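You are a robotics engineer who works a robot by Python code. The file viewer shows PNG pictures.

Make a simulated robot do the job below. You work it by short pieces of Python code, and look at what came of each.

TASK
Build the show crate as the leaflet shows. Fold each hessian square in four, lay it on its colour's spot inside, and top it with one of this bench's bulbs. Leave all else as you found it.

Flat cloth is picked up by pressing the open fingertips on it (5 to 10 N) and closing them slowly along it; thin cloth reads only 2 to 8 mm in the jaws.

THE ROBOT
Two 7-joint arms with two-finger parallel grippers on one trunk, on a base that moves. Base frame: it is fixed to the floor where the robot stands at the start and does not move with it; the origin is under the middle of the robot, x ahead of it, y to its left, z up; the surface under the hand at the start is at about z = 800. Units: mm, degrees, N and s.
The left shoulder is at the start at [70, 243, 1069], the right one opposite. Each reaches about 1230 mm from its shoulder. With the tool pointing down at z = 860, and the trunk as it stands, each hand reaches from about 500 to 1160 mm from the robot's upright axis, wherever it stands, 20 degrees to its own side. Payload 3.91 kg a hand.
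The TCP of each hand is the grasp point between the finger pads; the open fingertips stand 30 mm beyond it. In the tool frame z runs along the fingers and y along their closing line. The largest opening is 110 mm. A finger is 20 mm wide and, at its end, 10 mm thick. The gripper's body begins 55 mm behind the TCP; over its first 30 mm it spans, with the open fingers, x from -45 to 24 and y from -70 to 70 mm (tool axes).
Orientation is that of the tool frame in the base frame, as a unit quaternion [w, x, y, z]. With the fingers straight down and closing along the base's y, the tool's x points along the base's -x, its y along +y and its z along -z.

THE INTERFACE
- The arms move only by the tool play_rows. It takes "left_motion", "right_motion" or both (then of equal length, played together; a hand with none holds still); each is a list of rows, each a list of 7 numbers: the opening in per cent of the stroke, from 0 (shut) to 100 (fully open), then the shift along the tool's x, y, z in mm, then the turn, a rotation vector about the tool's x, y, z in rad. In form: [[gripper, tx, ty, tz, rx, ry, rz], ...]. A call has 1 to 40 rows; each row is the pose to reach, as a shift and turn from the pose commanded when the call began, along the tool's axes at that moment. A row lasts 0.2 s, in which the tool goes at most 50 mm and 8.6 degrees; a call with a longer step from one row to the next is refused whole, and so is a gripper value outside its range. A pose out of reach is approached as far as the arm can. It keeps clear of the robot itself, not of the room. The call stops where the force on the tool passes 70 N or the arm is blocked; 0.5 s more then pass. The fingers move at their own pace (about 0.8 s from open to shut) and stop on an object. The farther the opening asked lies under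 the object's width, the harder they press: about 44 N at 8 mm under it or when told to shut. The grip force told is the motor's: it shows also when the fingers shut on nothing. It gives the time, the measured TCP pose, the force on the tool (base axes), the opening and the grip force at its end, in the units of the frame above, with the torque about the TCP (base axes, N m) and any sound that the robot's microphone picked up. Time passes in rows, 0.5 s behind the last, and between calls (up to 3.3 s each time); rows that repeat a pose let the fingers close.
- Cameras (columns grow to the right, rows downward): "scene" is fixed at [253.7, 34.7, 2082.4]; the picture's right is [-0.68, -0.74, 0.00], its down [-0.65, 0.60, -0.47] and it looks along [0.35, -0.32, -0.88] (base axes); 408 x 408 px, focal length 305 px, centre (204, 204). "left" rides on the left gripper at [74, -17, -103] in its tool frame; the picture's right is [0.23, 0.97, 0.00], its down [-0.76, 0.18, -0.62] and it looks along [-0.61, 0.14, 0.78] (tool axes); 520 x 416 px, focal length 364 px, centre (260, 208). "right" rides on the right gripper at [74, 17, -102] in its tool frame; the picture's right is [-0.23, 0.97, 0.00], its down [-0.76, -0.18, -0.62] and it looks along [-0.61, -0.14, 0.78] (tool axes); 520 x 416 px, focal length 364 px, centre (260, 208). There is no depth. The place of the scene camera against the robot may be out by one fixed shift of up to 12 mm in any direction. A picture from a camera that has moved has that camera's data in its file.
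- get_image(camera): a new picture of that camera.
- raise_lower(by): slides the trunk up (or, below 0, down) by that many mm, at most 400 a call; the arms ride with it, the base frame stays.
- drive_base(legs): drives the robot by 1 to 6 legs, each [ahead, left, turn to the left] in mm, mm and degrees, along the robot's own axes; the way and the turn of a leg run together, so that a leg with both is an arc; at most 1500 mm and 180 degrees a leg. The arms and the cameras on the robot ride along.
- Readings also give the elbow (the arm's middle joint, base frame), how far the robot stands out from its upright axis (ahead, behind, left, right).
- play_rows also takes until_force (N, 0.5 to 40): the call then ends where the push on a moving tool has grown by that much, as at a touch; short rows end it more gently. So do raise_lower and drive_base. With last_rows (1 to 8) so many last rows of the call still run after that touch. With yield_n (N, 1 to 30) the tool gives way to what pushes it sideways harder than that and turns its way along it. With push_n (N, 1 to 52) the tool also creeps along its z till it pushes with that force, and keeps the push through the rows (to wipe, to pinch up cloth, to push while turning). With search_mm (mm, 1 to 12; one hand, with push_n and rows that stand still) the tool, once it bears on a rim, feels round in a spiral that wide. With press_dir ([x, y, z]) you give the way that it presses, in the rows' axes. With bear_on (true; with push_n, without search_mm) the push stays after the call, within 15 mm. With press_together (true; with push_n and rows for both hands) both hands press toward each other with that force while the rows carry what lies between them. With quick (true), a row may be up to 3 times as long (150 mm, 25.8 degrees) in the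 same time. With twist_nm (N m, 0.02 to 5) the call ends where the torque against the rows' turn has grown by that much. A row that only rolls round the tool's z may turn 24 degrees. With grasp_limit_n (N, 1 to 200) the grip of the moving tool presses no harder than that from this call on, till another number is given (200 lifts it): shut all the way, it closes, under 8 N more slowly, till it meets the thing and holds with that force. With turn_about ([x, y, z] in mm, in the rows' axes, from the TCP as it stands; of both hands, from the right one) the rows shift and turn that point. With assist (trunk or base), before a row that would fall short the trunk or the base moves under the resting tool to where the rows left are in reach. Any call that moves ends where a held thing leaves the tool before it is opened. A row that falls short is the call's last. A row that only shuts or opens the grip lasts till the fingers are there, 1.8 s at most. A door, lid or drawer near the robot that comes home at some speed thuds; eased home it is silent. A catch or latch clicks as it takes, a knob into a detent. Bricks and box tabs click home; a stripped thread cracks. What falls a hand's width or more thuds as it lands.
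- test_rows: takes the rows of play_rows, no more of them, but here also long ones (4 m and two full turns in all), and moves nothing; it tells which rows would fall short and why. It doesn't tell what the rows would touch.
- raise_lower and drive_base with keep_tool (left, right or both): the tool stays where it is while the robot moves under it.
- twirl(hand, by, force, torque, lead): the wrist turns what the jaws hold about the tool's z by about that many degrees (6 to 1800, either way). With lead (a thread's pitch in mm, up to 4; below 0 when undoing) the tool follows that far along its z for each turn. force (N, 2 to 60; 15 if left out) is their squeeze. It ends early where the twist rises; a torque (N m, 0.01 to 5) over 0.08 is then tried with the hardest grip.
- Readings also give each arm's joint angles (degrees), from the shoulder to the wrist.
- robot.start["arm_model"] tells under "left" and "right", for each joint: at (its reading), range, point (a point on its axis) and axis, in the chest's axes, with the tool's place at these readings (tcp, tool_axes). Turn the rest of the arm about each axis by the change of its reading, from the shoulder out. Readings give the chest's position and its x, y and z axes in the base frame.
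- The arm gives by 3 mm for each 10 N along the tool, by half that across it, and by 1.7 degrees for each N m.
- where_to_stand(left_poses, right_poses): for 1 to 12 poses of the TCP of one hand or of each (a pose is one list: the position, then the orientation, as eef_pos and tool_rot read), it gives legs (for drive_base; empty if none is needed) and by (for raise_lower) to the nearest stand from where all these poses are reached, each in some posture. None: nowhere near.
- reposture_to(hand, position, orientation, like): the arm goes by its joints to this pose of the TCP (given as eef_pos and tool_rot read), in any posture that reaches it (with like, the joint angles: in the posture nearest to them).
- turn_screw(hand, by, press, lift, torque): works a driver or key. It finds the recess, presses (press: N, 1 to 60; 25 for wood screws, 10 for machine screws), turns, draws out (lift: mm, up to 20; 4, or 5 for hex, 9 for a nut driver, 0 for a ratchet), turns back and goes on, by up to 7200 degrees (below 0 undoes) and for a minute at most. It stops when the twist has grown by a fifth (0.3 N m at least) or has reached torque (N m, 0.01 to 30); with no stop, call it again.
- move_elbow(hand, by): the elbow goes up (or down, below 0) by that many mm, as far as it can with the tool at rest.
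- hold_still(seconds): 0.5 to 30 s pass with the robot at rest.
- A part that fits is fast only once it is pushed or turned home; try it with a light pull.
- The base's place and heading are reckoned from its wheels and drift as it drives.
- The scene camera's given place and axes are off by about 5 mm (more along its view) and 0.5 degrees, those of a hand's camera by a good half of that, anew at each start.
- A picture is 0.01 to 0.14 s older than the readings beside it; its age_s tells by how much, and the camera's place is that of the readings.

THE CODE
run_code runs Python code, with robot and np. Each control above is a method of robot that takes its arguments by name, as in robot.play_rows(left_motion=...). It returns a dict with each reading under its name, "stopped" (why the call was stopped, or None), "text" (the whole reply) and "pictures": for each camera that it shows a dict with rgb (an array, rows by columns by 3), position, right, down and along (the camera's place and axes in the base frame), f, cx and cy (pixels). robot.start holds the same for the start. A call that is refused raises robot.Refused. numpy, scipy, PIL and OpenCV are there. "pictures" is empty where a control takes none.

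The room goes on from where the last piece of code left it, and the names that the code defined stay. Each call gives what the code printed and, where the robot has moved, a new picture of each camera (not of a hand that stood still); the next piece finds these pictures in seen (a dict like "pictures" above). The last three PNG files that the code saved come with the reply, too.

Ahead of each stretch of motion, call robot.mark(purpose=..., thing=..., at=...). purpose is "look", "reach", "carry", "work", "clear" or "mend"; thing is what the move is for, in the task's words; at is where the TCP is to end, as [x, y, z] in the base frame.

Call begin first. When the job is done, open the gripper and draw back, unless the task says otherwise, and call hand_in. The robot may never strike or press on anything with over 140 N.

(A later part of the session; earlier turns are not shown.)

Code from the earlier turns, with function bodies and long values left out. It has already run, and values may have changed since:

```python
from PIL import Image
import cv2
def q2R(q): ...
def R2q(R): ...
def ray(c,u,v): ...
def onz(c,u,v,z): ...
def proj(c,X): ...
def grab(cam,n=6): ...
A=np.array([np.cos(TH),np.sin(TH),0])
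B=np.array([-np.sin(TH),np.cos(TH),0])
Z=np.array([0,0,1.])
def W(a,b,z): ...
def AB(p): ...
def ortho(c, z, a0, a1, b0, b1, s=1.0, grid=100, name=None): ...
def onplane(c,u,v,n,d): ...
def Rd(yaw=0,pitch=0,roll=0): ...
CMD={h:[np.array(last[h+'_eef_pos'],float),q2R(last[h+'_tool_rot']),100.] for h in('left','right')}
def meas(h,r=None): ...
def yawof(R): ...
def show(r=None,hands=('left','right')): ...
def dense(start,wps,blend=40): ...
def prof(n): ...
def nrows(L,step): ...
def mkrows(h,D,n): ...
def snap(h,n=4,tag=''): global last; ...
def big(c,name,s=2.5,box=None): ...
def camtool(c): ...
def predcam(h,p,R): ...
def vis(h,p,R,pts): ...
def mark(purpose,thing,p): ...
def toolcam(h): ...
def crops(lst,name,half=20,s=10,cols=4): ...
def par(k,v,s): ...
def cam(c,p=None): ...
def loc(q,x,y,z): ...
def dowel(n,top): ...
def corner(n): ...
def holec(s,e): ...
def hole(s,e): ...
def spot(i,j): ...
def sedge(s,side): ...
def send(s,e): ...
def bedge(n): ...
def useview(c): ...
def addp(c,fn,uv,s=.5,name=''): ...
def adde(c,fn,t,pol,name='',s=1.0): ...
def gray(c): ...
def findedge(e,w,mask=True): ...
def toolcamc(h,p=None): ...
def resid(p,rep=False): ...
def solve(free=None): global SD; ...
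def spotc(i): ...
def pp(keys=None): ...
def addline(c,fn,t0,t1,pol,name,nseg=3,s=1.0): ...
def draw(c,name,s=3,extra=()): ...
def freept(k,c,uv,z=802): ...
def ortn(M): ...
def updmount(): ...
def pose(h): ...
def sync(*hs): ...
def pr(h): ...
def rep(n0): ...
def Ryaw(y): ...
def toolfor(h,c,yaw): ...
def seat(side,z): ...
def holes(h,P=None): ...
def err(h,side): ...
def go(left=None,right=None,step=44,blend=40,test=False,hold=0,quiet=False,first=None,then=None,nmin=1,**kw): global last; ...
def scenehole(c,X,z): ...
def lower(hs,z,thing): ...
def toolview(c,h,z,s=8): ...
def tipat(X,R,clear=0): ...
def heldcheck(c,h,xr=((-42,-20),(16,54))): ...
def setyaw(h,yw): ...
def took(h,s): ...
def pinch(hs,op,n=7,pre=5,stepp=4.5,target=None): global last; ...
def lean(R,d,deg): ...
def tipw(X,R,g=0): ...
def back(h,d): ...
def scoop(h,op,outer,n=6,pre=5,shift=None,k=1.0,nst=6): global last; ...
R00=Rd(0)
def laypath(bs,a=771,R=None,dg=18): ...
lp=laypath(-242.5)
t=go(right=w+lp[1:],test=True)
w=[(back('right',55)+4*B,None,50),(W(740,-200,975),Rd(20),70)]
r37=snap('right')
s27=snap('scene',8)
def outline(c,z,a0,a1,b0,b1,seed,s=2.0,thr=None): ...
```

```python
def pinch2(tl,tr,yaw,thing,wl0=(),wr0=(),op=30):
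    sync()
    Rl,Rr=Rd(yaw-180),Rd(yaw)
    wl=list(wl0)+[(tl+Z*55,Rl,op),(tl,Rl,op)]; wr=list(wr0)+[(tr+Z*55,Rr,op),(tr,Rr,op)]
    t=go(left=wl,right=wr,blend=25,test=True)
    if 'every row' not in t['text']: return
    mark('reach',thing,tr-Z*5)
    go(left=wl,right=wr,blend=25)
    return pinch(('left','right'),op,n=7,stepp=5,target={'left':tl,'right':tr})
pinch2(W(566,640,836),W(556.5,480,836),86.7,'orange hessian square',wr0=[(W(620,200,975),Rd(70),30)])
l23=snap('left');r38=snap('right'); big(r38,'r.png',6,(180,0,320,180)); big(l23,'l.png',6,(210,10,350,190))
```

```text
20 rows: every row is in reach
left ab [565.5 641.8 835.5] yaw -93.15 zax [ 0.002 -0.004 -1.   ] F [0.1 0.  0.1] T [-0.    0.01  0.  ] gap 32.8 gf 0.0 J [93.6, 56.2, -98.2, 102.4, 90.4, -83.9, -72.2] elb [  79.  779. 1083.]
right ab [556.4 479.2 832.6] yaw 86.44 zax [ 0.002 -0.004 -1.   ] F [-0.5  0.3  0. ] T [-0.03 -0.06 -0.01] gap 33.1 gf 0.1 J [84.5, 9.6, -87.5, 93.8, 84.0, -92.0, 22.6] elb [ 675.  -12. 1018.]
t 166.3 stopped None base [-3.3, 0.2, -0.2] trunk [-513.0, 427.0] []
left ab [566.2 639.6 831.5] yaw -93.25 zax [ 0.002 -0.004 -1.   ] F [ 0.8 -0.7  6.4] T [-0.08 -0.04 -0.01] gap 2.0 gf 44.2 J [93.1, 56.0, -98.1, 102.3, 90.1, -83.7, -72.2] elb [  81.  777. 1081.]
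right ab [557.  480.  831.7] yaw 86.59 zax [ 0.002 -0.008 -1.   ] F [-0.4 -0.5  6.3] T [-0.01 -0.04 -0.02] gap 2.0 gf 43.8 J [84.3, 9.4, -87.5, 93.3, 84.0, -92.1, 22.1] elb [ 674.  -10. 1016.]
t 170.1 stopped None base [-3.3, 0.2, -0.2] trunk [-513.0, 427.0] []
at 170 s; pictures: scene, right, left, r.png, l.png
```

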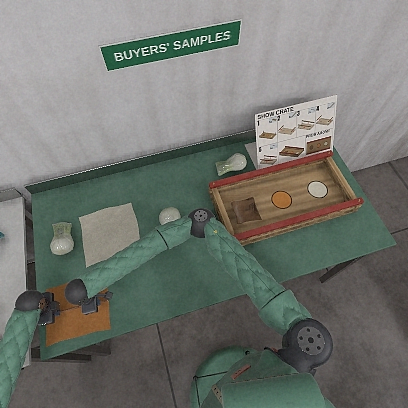

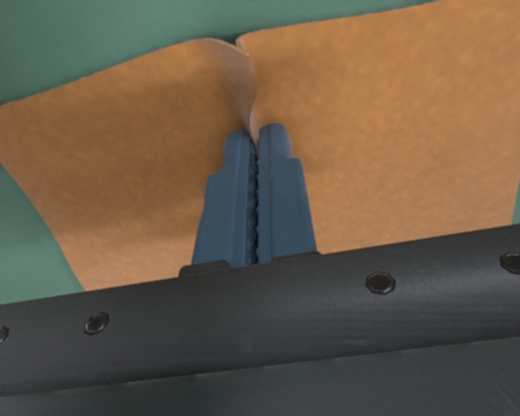

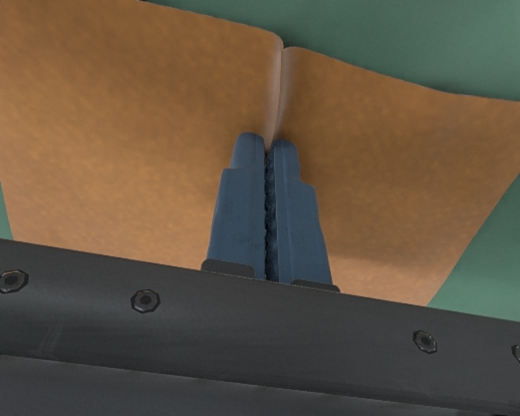

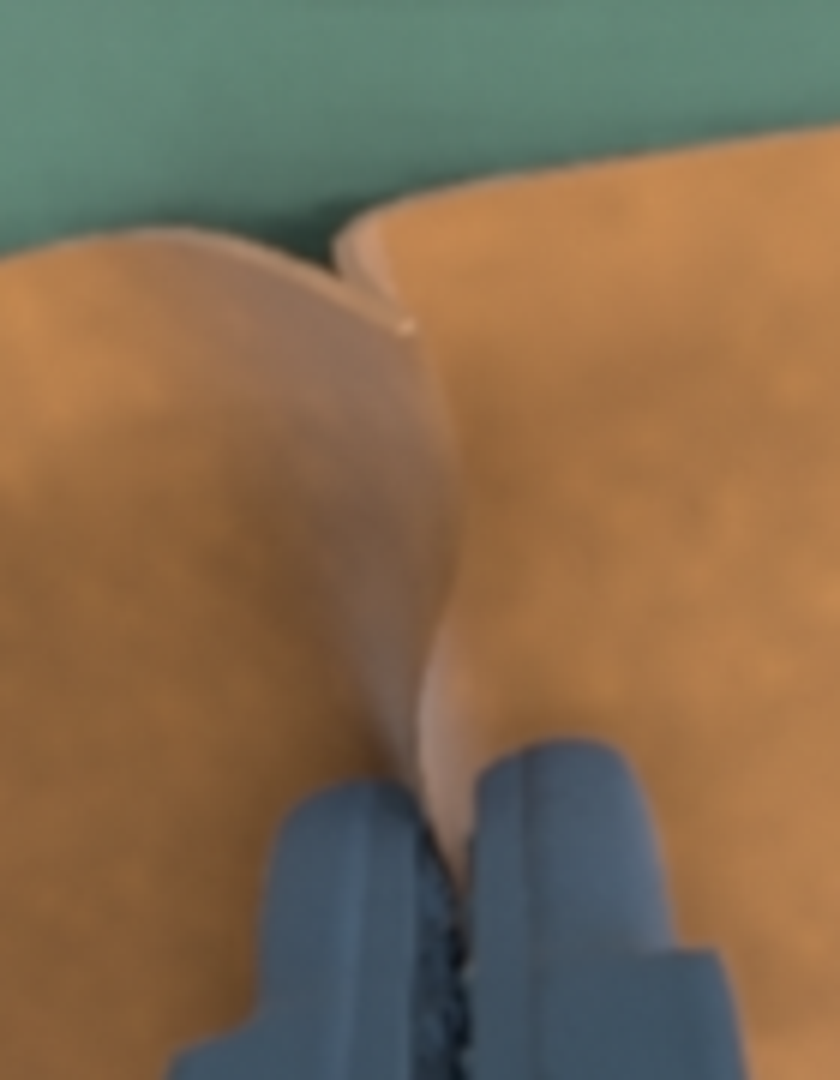

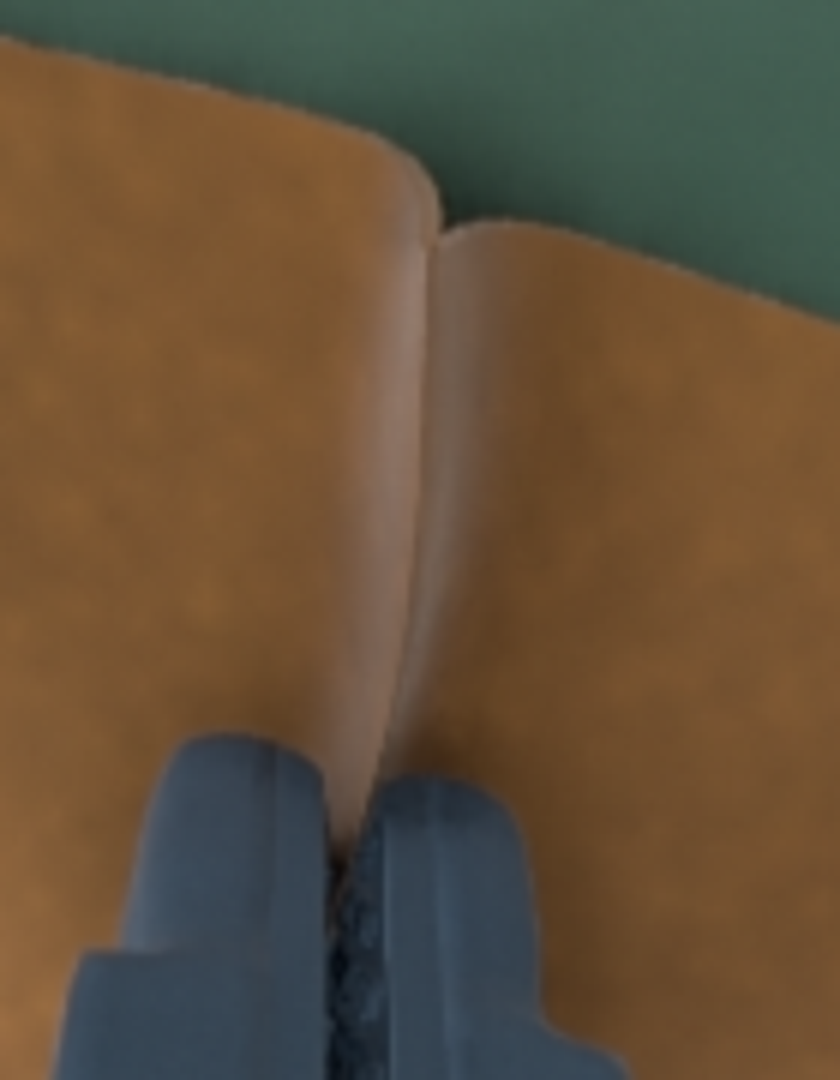

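```python
R0={'left':Rd(-90),'right':Rd(90)}
def fold1(cb,thing,a_end=665):
    sync(); half=np.linalg.norm(CMD['left'][0]-CMD['right'][0])/2-0.7
    bb={'left':cb+half,'right':cb-half}; w={};w2={}
    mid=(CMD['left'][0]+CMD['right'][0])/2; tgt=W(a_end-145,cb,0); d=tgt-mid; d[2]=0; d*=min(1,25/np.linalg.norm(d))
    for h in bb:
        w[h]=[(CMD[h][0]+Z*60,None,0),(CMD[h][0]+Z*128+d,None,0),tipw(W(a_end-145,bb[h],926),R0[h])]
        w2[h]=[tipw(W(a_end+da,bb[h],z),lean(R0[h],A,dg)) for da,z,dg in[(-106,903,6),(-50,862,15),(0,813,24)]]
    t=go(**{h:w[h]+w2[h] for h in w},step=30,blend=18,test=True)
    if 'every row' not in t['text']: return
    mark('work',thing,w2['right'][-1][0])
    go(**w,step=24,blend=22); sn=snap('scene',4); big(sn,'s.png',6,(60,210,220,350))
    go(**w2,step=18,blend=20)
fold1(330,'fold orange hessian square')
l24=snap('left');r39=snap('right'); s28=snap('scene',8); ortho(cam(s28),801,480,760,100,560,2.5,grid=50,name='o.png');
```

```text
20 rows: every row is in reach
left ab [520.  409.2 952.2] yaw -89.91 zax [-0.002 -0.003 -1.   ] F [-0.1  0.  -0.1] T [-0.02 -0.01 -0.03] gap 2.0 gf 44.1 J [101.1, 47.7, -93.3, 121.1, 98.6, -90.2, -41.7] elb [ 150.  752. 1140.]
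right ab [520.2 250.1 951.9] yaw 89.84 zax [-0.001 -0.002 -1.   ] F [ 0.1  0.4 -0.2] T [-0.04  0.02 -0.02] gap 2.0 gf 43.9 J [89.2, 30.8, -79.4, 123.3, 94.5, -99.0, 27.9] elb [ 707. -209. 1067.]
t 173.9 stopped None base [-3.3, 0.2, -0.2] trunk [-513.0, 427.0] []
left ab [677.2 409.4 836.6] yaw -89.79 zax [-0.408  0.007 -0.913] F [ 0.2 -0.1  0.1] T [-0.02 -0.01  0.01] gap 2.0 gf 44.7 J [93.3, 27.6, -100.0, 88.1, 106.2, -101.3, -54.6] elb [ 318.  657. 1090.]
right ab [676.7 251.5 835.8] yaw 90.27 zax [-0.408  0.004 -0.913] F [-1.3  1.5 -0.2] T [-0.18 -0.17  0.08] gap 2.0 gf 43.7 J [77.4, 34.8, -78.5, 100.1, 104.0, -95.5, 0.9] elb [ 696. -250.  974.]
t 177.9 stopped None base [-3.3, 0.2, -0.2] trunk [-513.0, 427.0] []
at 178 s; pictures: scene, right, left, s.png, o.png
```

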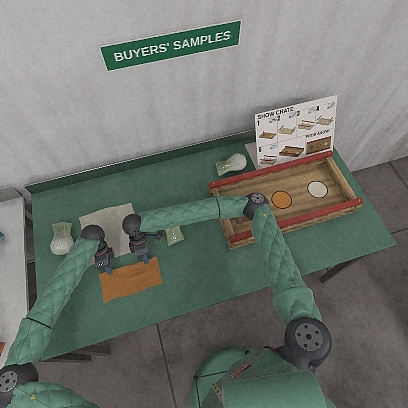

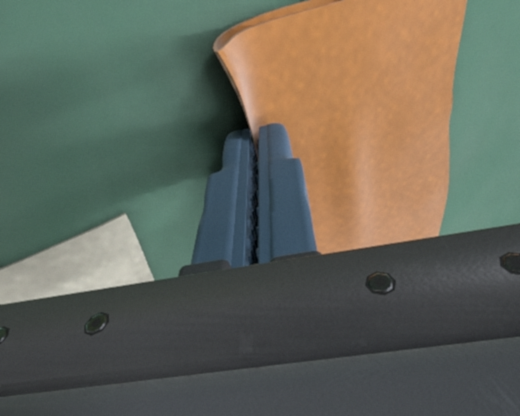

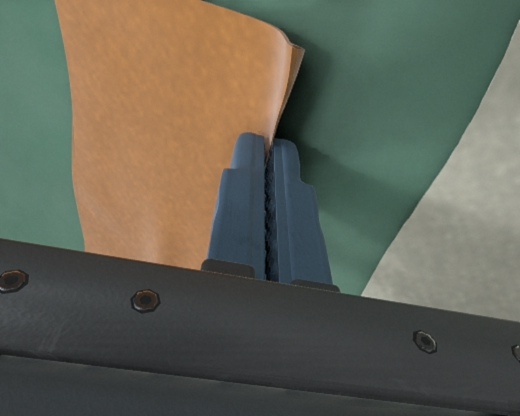

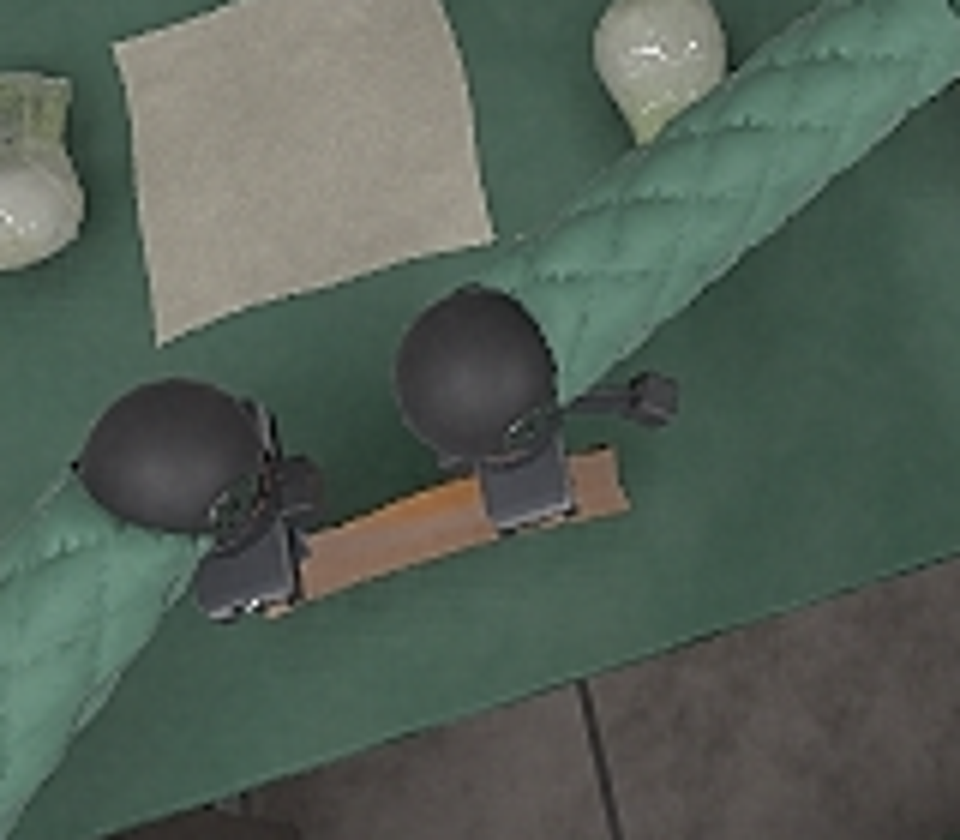

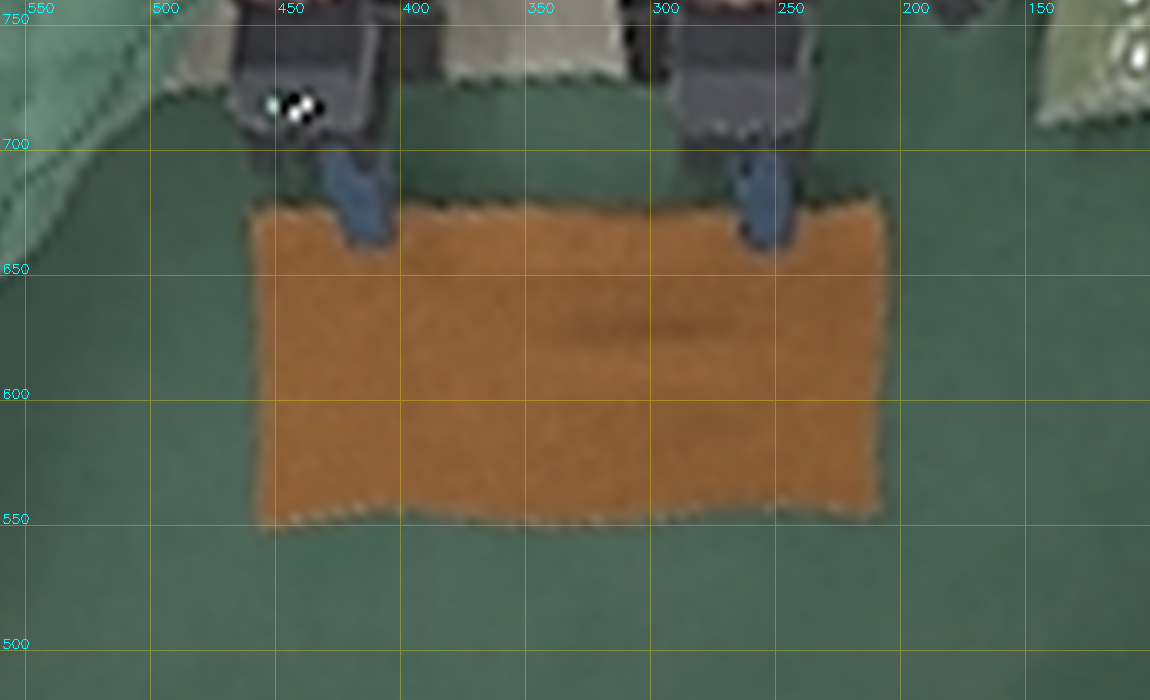

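```python
def enh(c,name,s,box):
    im=np.array(Image.fromarray(c['rgb']).crop(box).resize((int((box[2]-box[0])*s),int((box[3]-box[1])*s)),Image.BICUBIC)).astype(float)
    m=im[...,0]>im[...,1]+8; g=im.mean(2); lo,hi=np.percentile(g[m],[1,99.5]); im=((im-lo*0.8)/(hi*1.25-lo*0.8)*255).clip(0,255).astype(np.uint8); Image.fromarray(im).save(name)
enh(r39,'r.png',4.5,(200,0,490,260)); enh(l24,'l.png',4.5,(40,0,330,270)); s28=snap('scene',16); enh(s28,'s.png',16,(92,250,172,310))
```

```text
at 178 s; pictures: r.png, l.png, s.png
```

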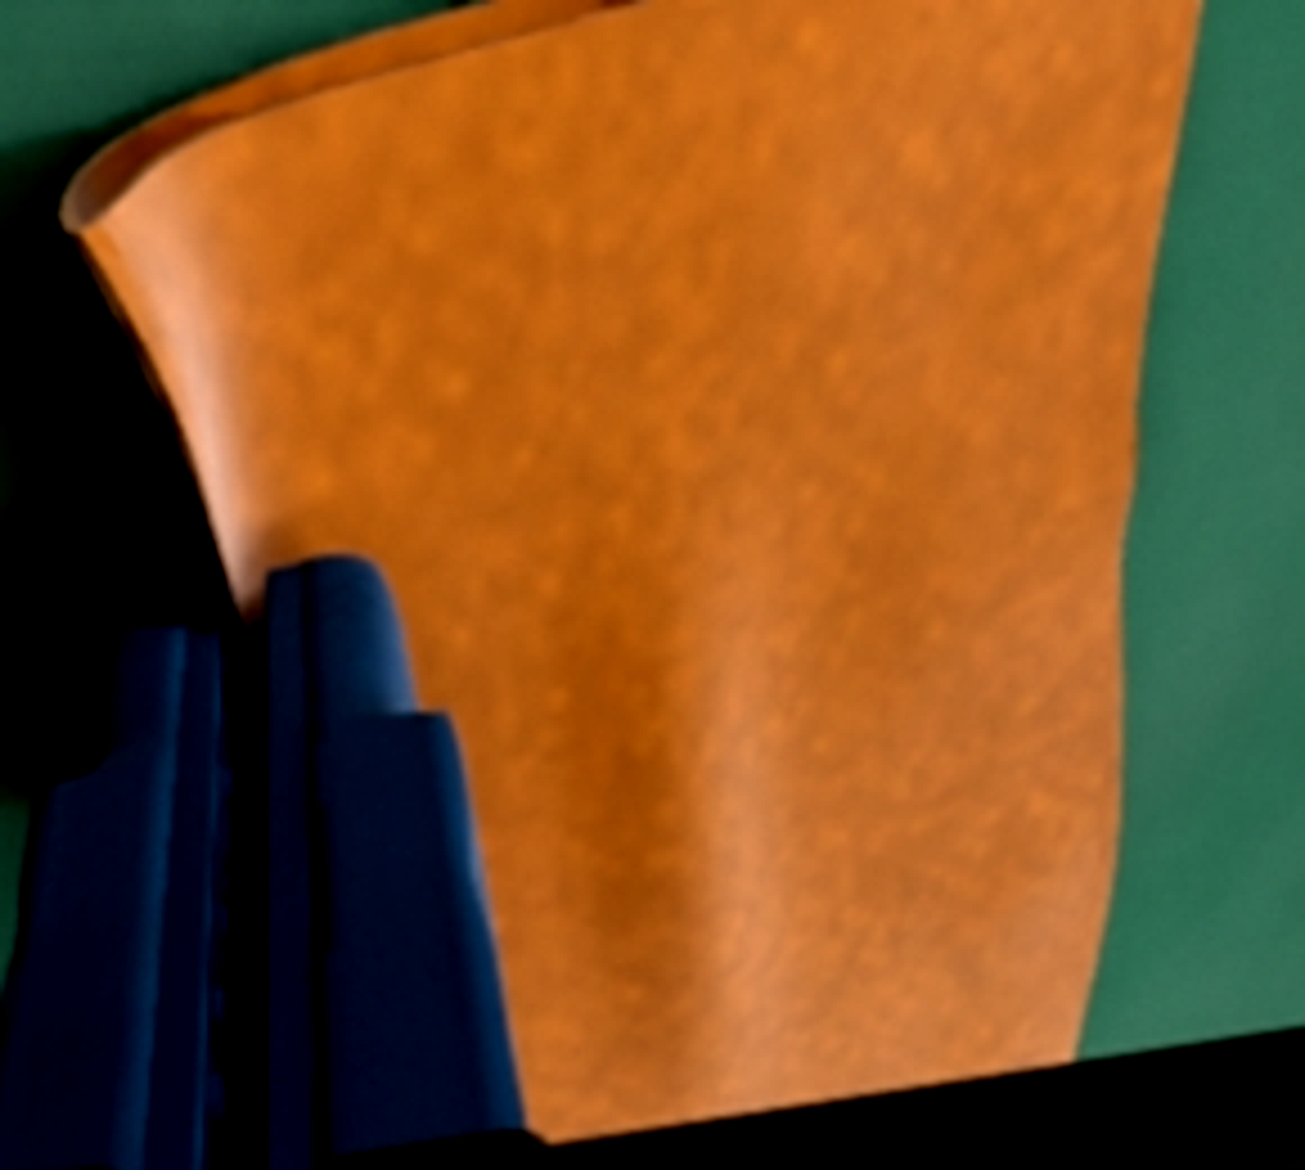

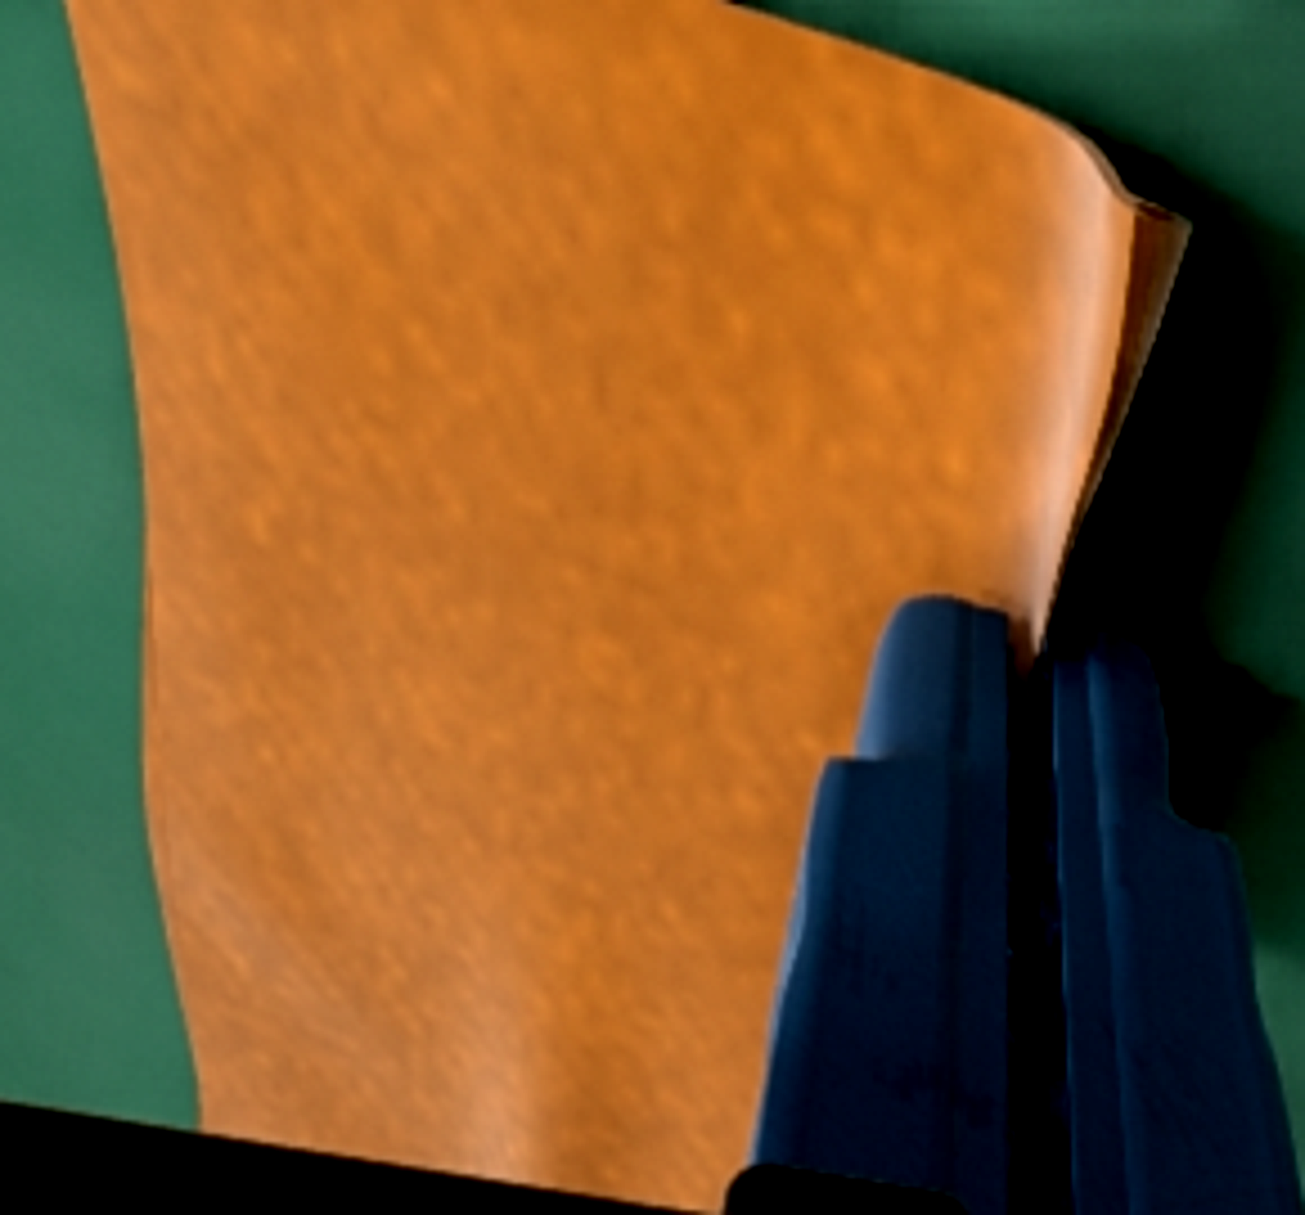

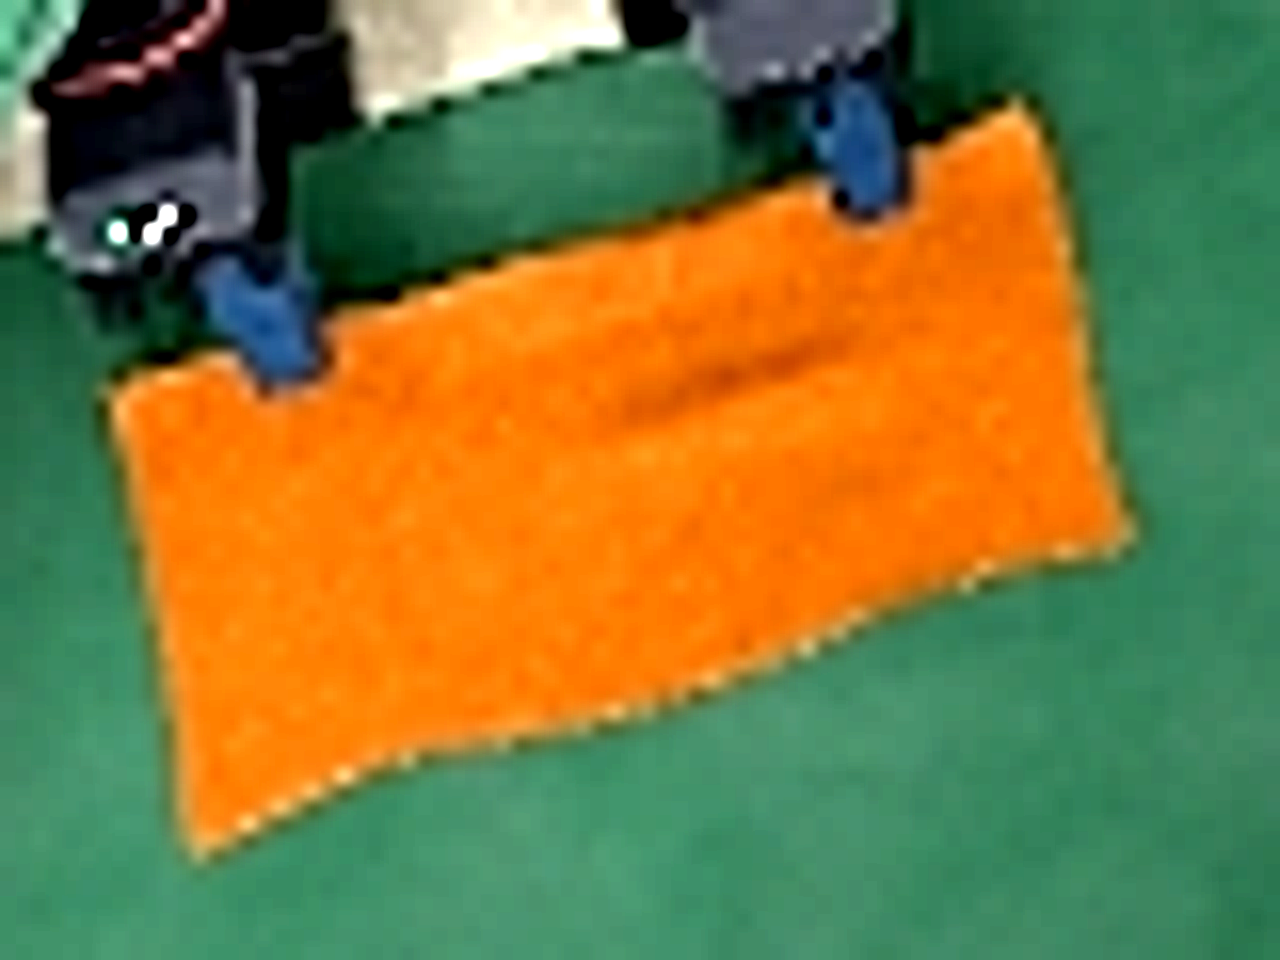

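```python
sync()
Rs_=lean(Rd(0),B,3)
wl=[(back('left',45)+A*14,None,20),(W(700,580,975),Rd(-100,15),60),(W(700,690,985),Rd(-108,24),100)]
wr=[(back('right',45)+A*14,None,20),(W(660,320,935),Rd(45),24),(W(606,430,925),Rd(0),24)]
t=go(left=wl,right=wr,first={'left':14,'right':14},blend=25,step=40,test=True)
if 'every row' in t['text']:
    mark('reach','orange hessian square',W(614,440,832))
    go(left=wl,right=wr,first={'left':14,'right':14},blend=25,step=40)
    l25=snap('left');r40=snap('right'); s29=snap('scene',8); ortho(cam(r40),802.5,530,710,290,500,6,grid=10,name='o.png'); ortho(cam(s29),803,480,760,100,560,2.5,grid=50,name='p.png'); big(l25,'l.png',2.5)
```

```text
17 rows: every row is in reach
left ab [699.3 690.5 983.9] yaw -107.91 zax [-0.127 -0.389 -0.913] F [-0.1  0.  -0.1] T [-0.   -0.01  0.  ] gap 108.0 gf 0.0 J [94.4, 40.6, -86.4, 66.3, 113.7, -103.2, -103.0] elb [ 217.  725. 1107.]
right ab [606.3 428.7 924.9] yaw -0.18 zax [-0.001 -0.006 -1.   ] F [-0.1  0.  -0.3] T [-0.   -0.02 -0.01] gap 26.1 gf 0.1 J [90.1, 15.8, -84.5, 96.3, 90.2, -95.6, 105.8] elb [ 694.  -67. 1076.]
t 183.1 stopped None base [-3.3, 0.2, -0.2] trunk [-513.0, 427.0] []
at 183 s; pictures: scene, right, left, o.png, p.png, l.png
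```

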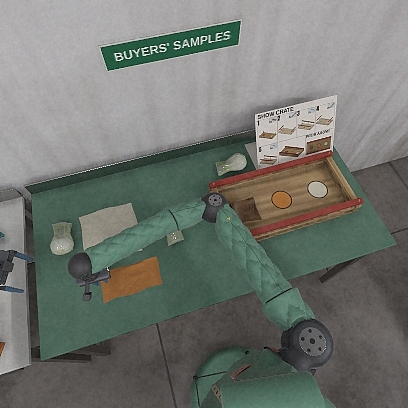

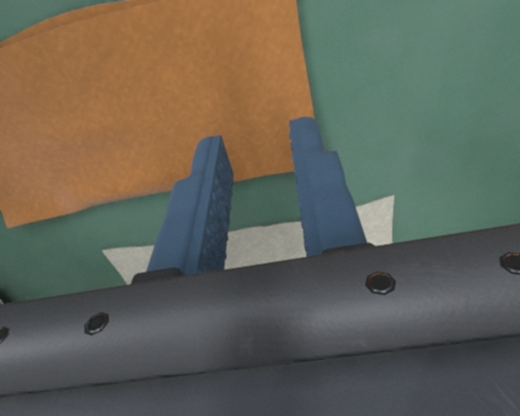

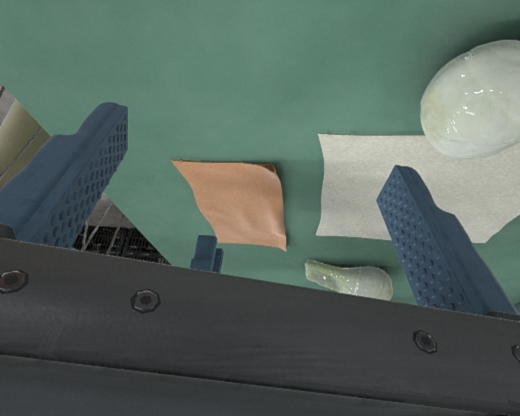

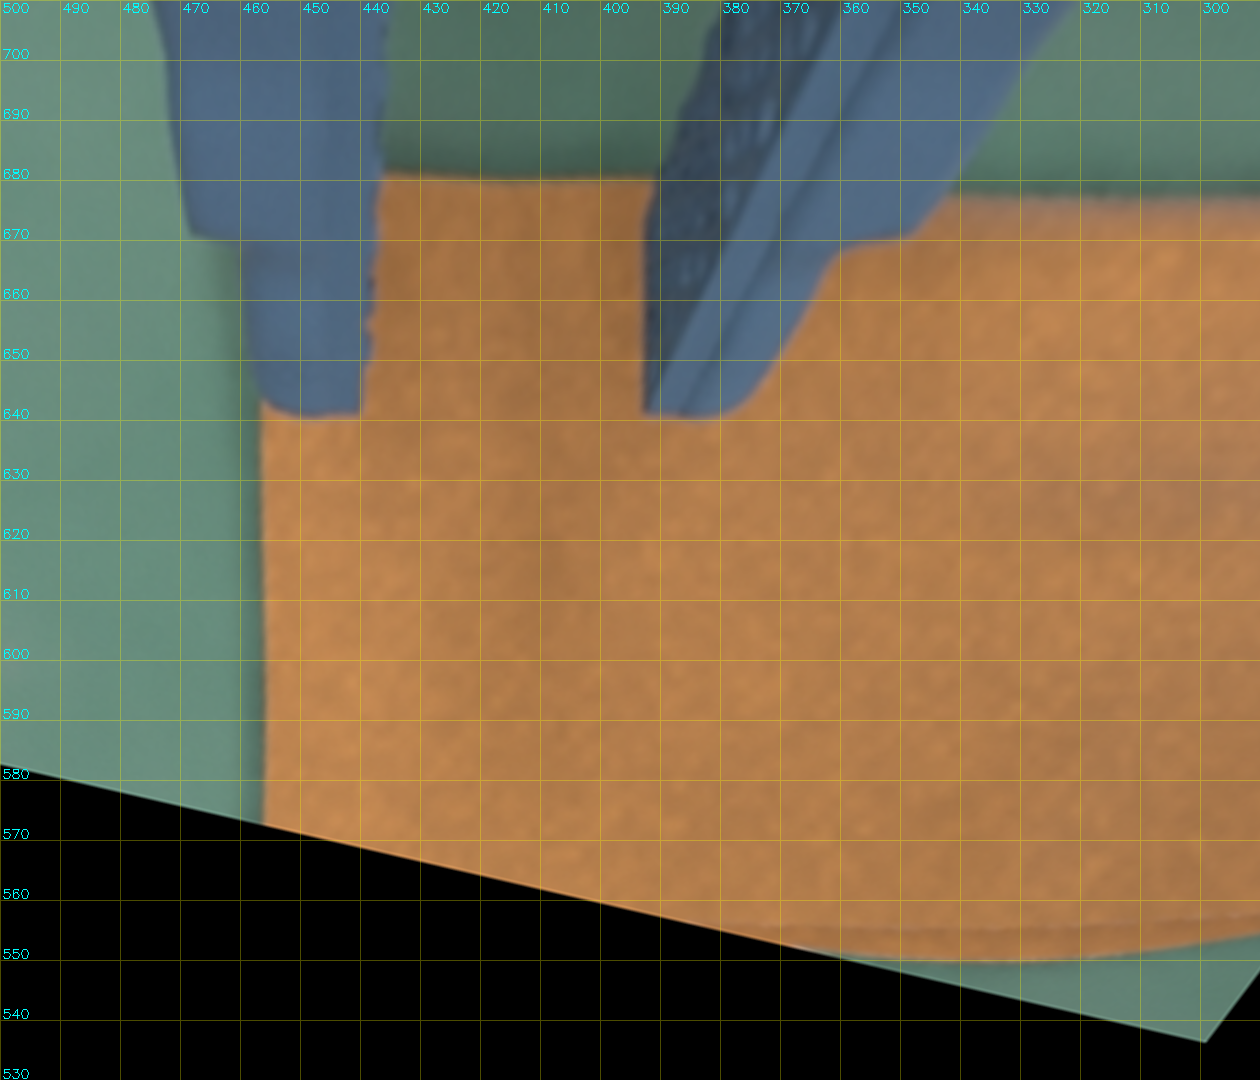

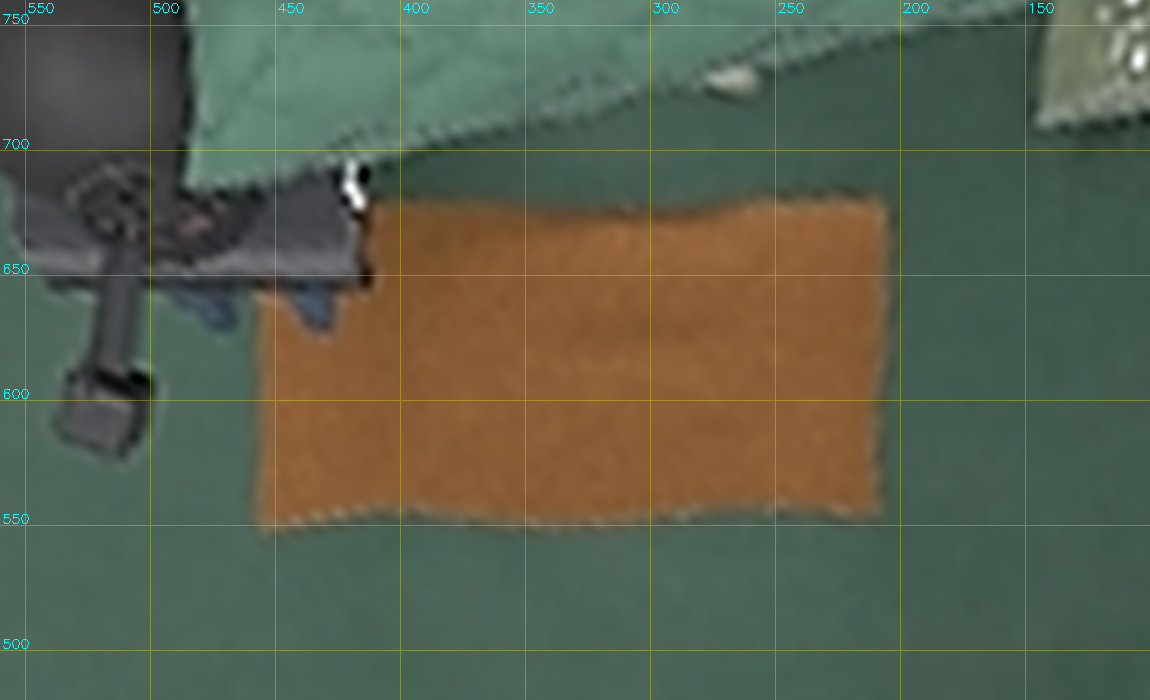

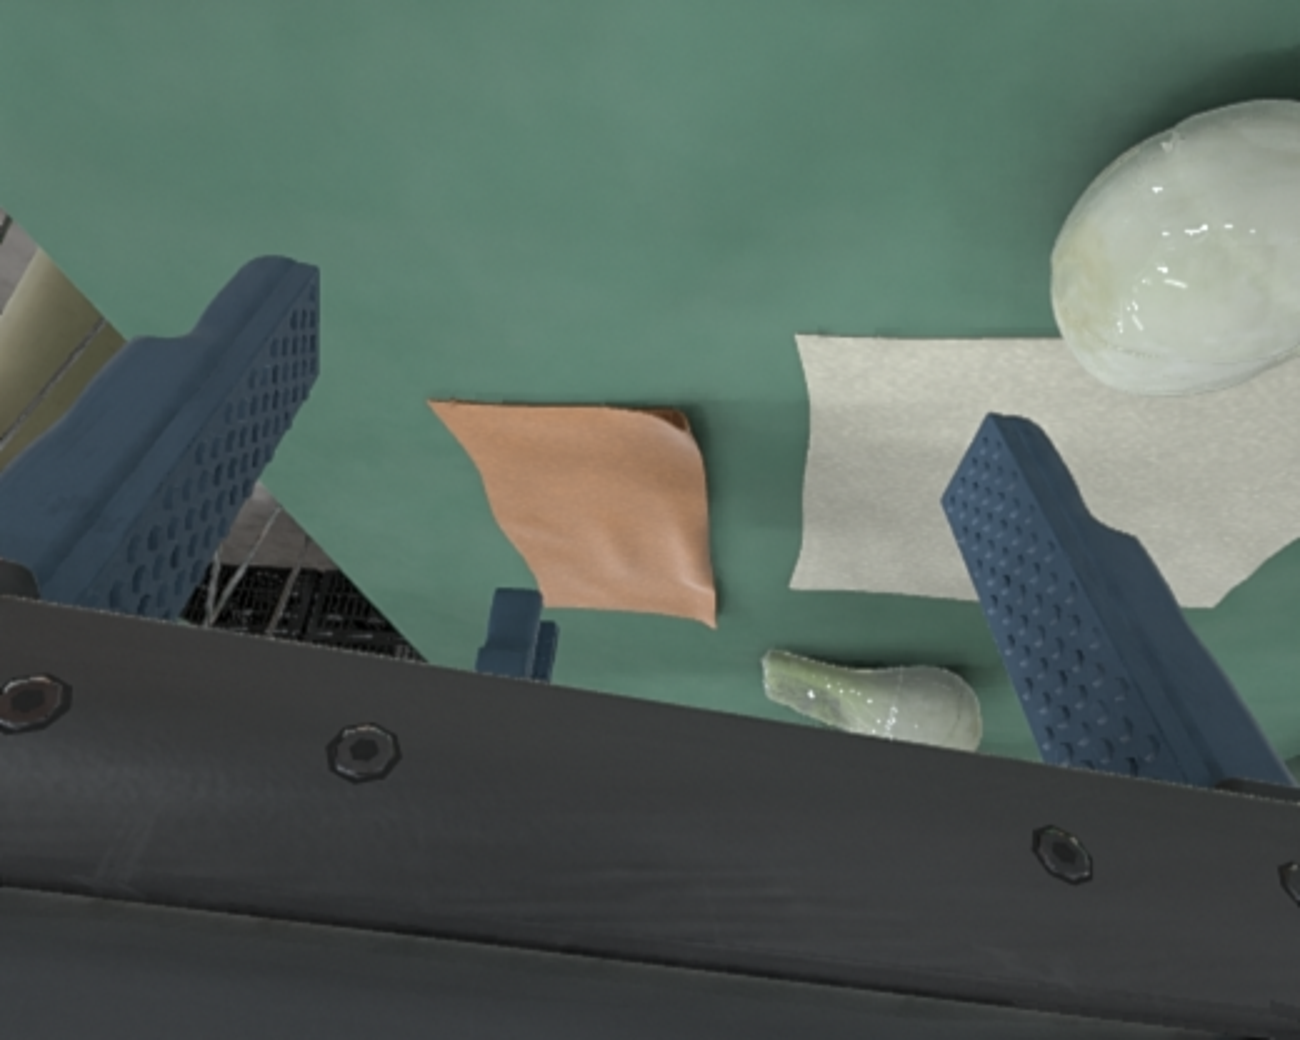

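```python
sync('right')
Rs_=lean(Rd(0),B,3.5)
w=[tipw(W(614,447,835),Rs_,24),tipw(W(614,448,808),Rs_,24)]
go(right=w,step=28,blend=10)
p,R=pose('right'); sh=W(614,448,0)-(p+R@np.array([0,0,30.])); sh[2]=0; print(AB(sh))
scoop('right',24,B,shift=sh,nst=5)
r41=snap('right');l26=snap('left'); big(r41,'r.png',4,(100,0,400,280)); big(l26,'l.png',8,(150,120,310,270))
```

```text
right ab [613.3 450.8 838.6] yaw 0.15 zax [ 0.    -0.055 -0.998] F [-0.1  0.2  0. ] T [-0.02 -0.01  0.  ] gap 26.1 gf 0.1 J [86.5, 12.8, -88.8, 91.5, 86.8, -93.3, 103.5] elb [ 686.  -40. 1036.]
t 184.7 stopped None base [-3.3, 0.2, -0.2] trunk [-513.0, 427.0] []
[ 0.67360303 -1.16348261  0.        ]
right ab [614.6 438.3 832.6] yaw 0.15 zax [-0.    -0.053 -0.999] F [0.  3.4 6.8] T [ 0.02  0.02 -0.02] gap 2.0 gf 43.7 J [86.0, 14.2, -88.8, 93.1, 86.2, -93.1, 103.7] elb [ 689.  -53. 1031.]
t 187.4 stopped None base [-3.3, 0.2, -0.2] trunk [-513.0, 427.0] []
at 187 s; pictures: scene, right, r.png, l.png
```

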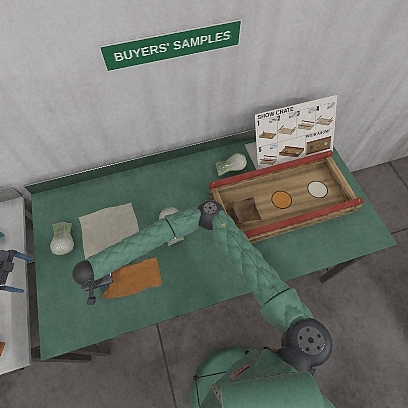

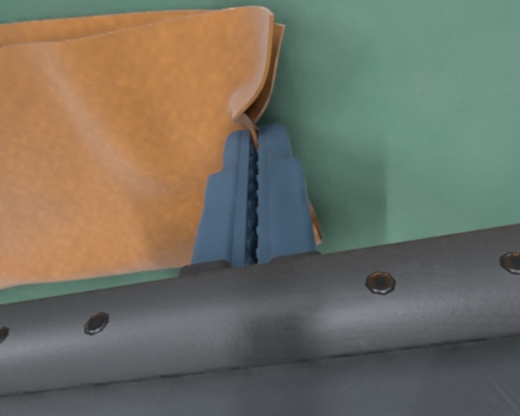

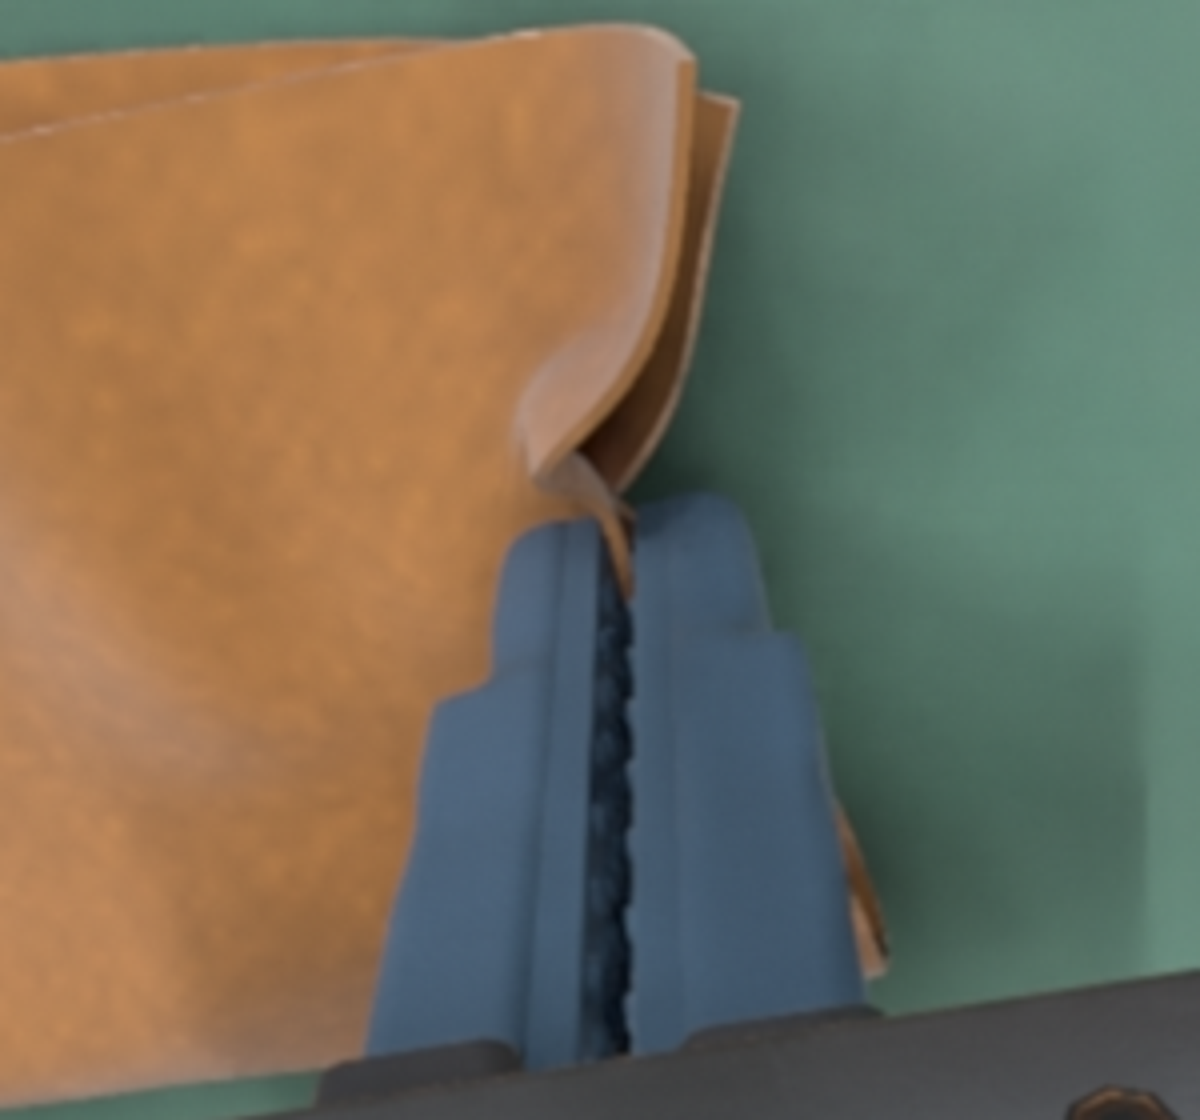

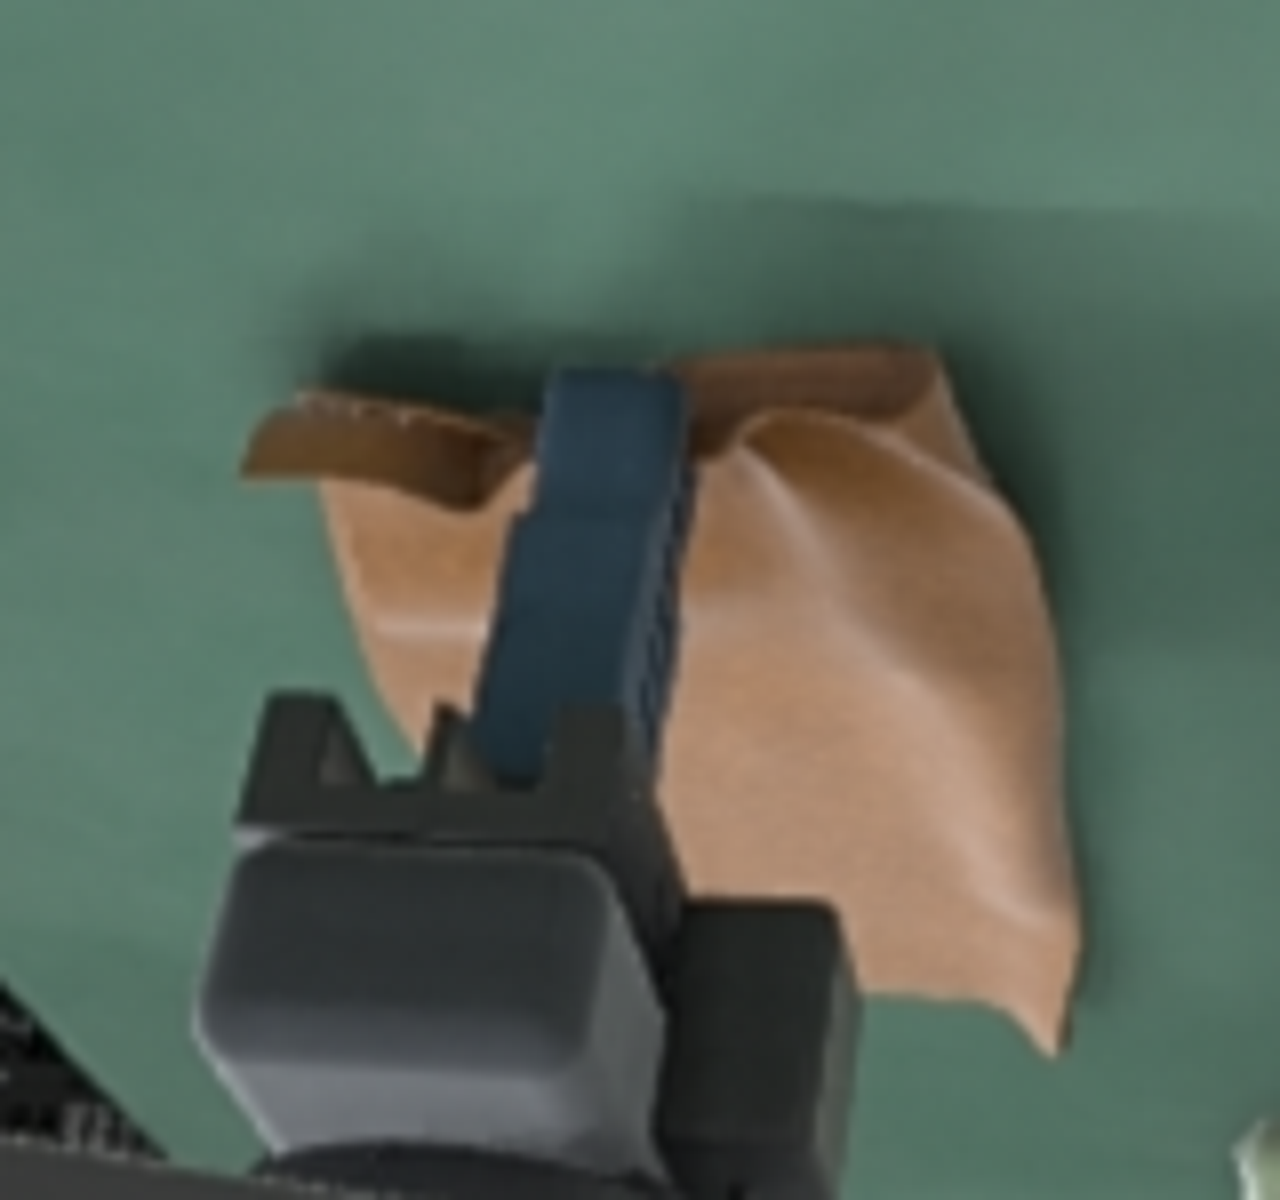

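```python
mark('work','fold orange hessian square',tipw(W(614,228,814),lean(R00,-B,20))[0])
go(right=[tipw(W(614,425,835),R00)],step=16,blend=15)
r42=snap('right');l27=snap('left'); big(r42,'r.png',4,(100,0,400,280)); big(l27,'l.png',8,(150,120,310,270))
```

```text
right ab [614.  424.3 863. ] yaw -0.07 zax [-0.001 -0.004 -1.   ] F [-0.   0.5 -0.4] T [-0.1  -0.   -0.01] gap 2.0 gf 44.4 J [86.7, 16.6, -86.6, 96.4, 86.7, -92.8, 104.8] elb [ 695.  -74. 1040.]
t 188.5 stopped None base [-3.3, 0.2, -0.2] trunk [-513.0, 427.0] []
at 189 s; pictures: scene, right, r.png, l.png
```

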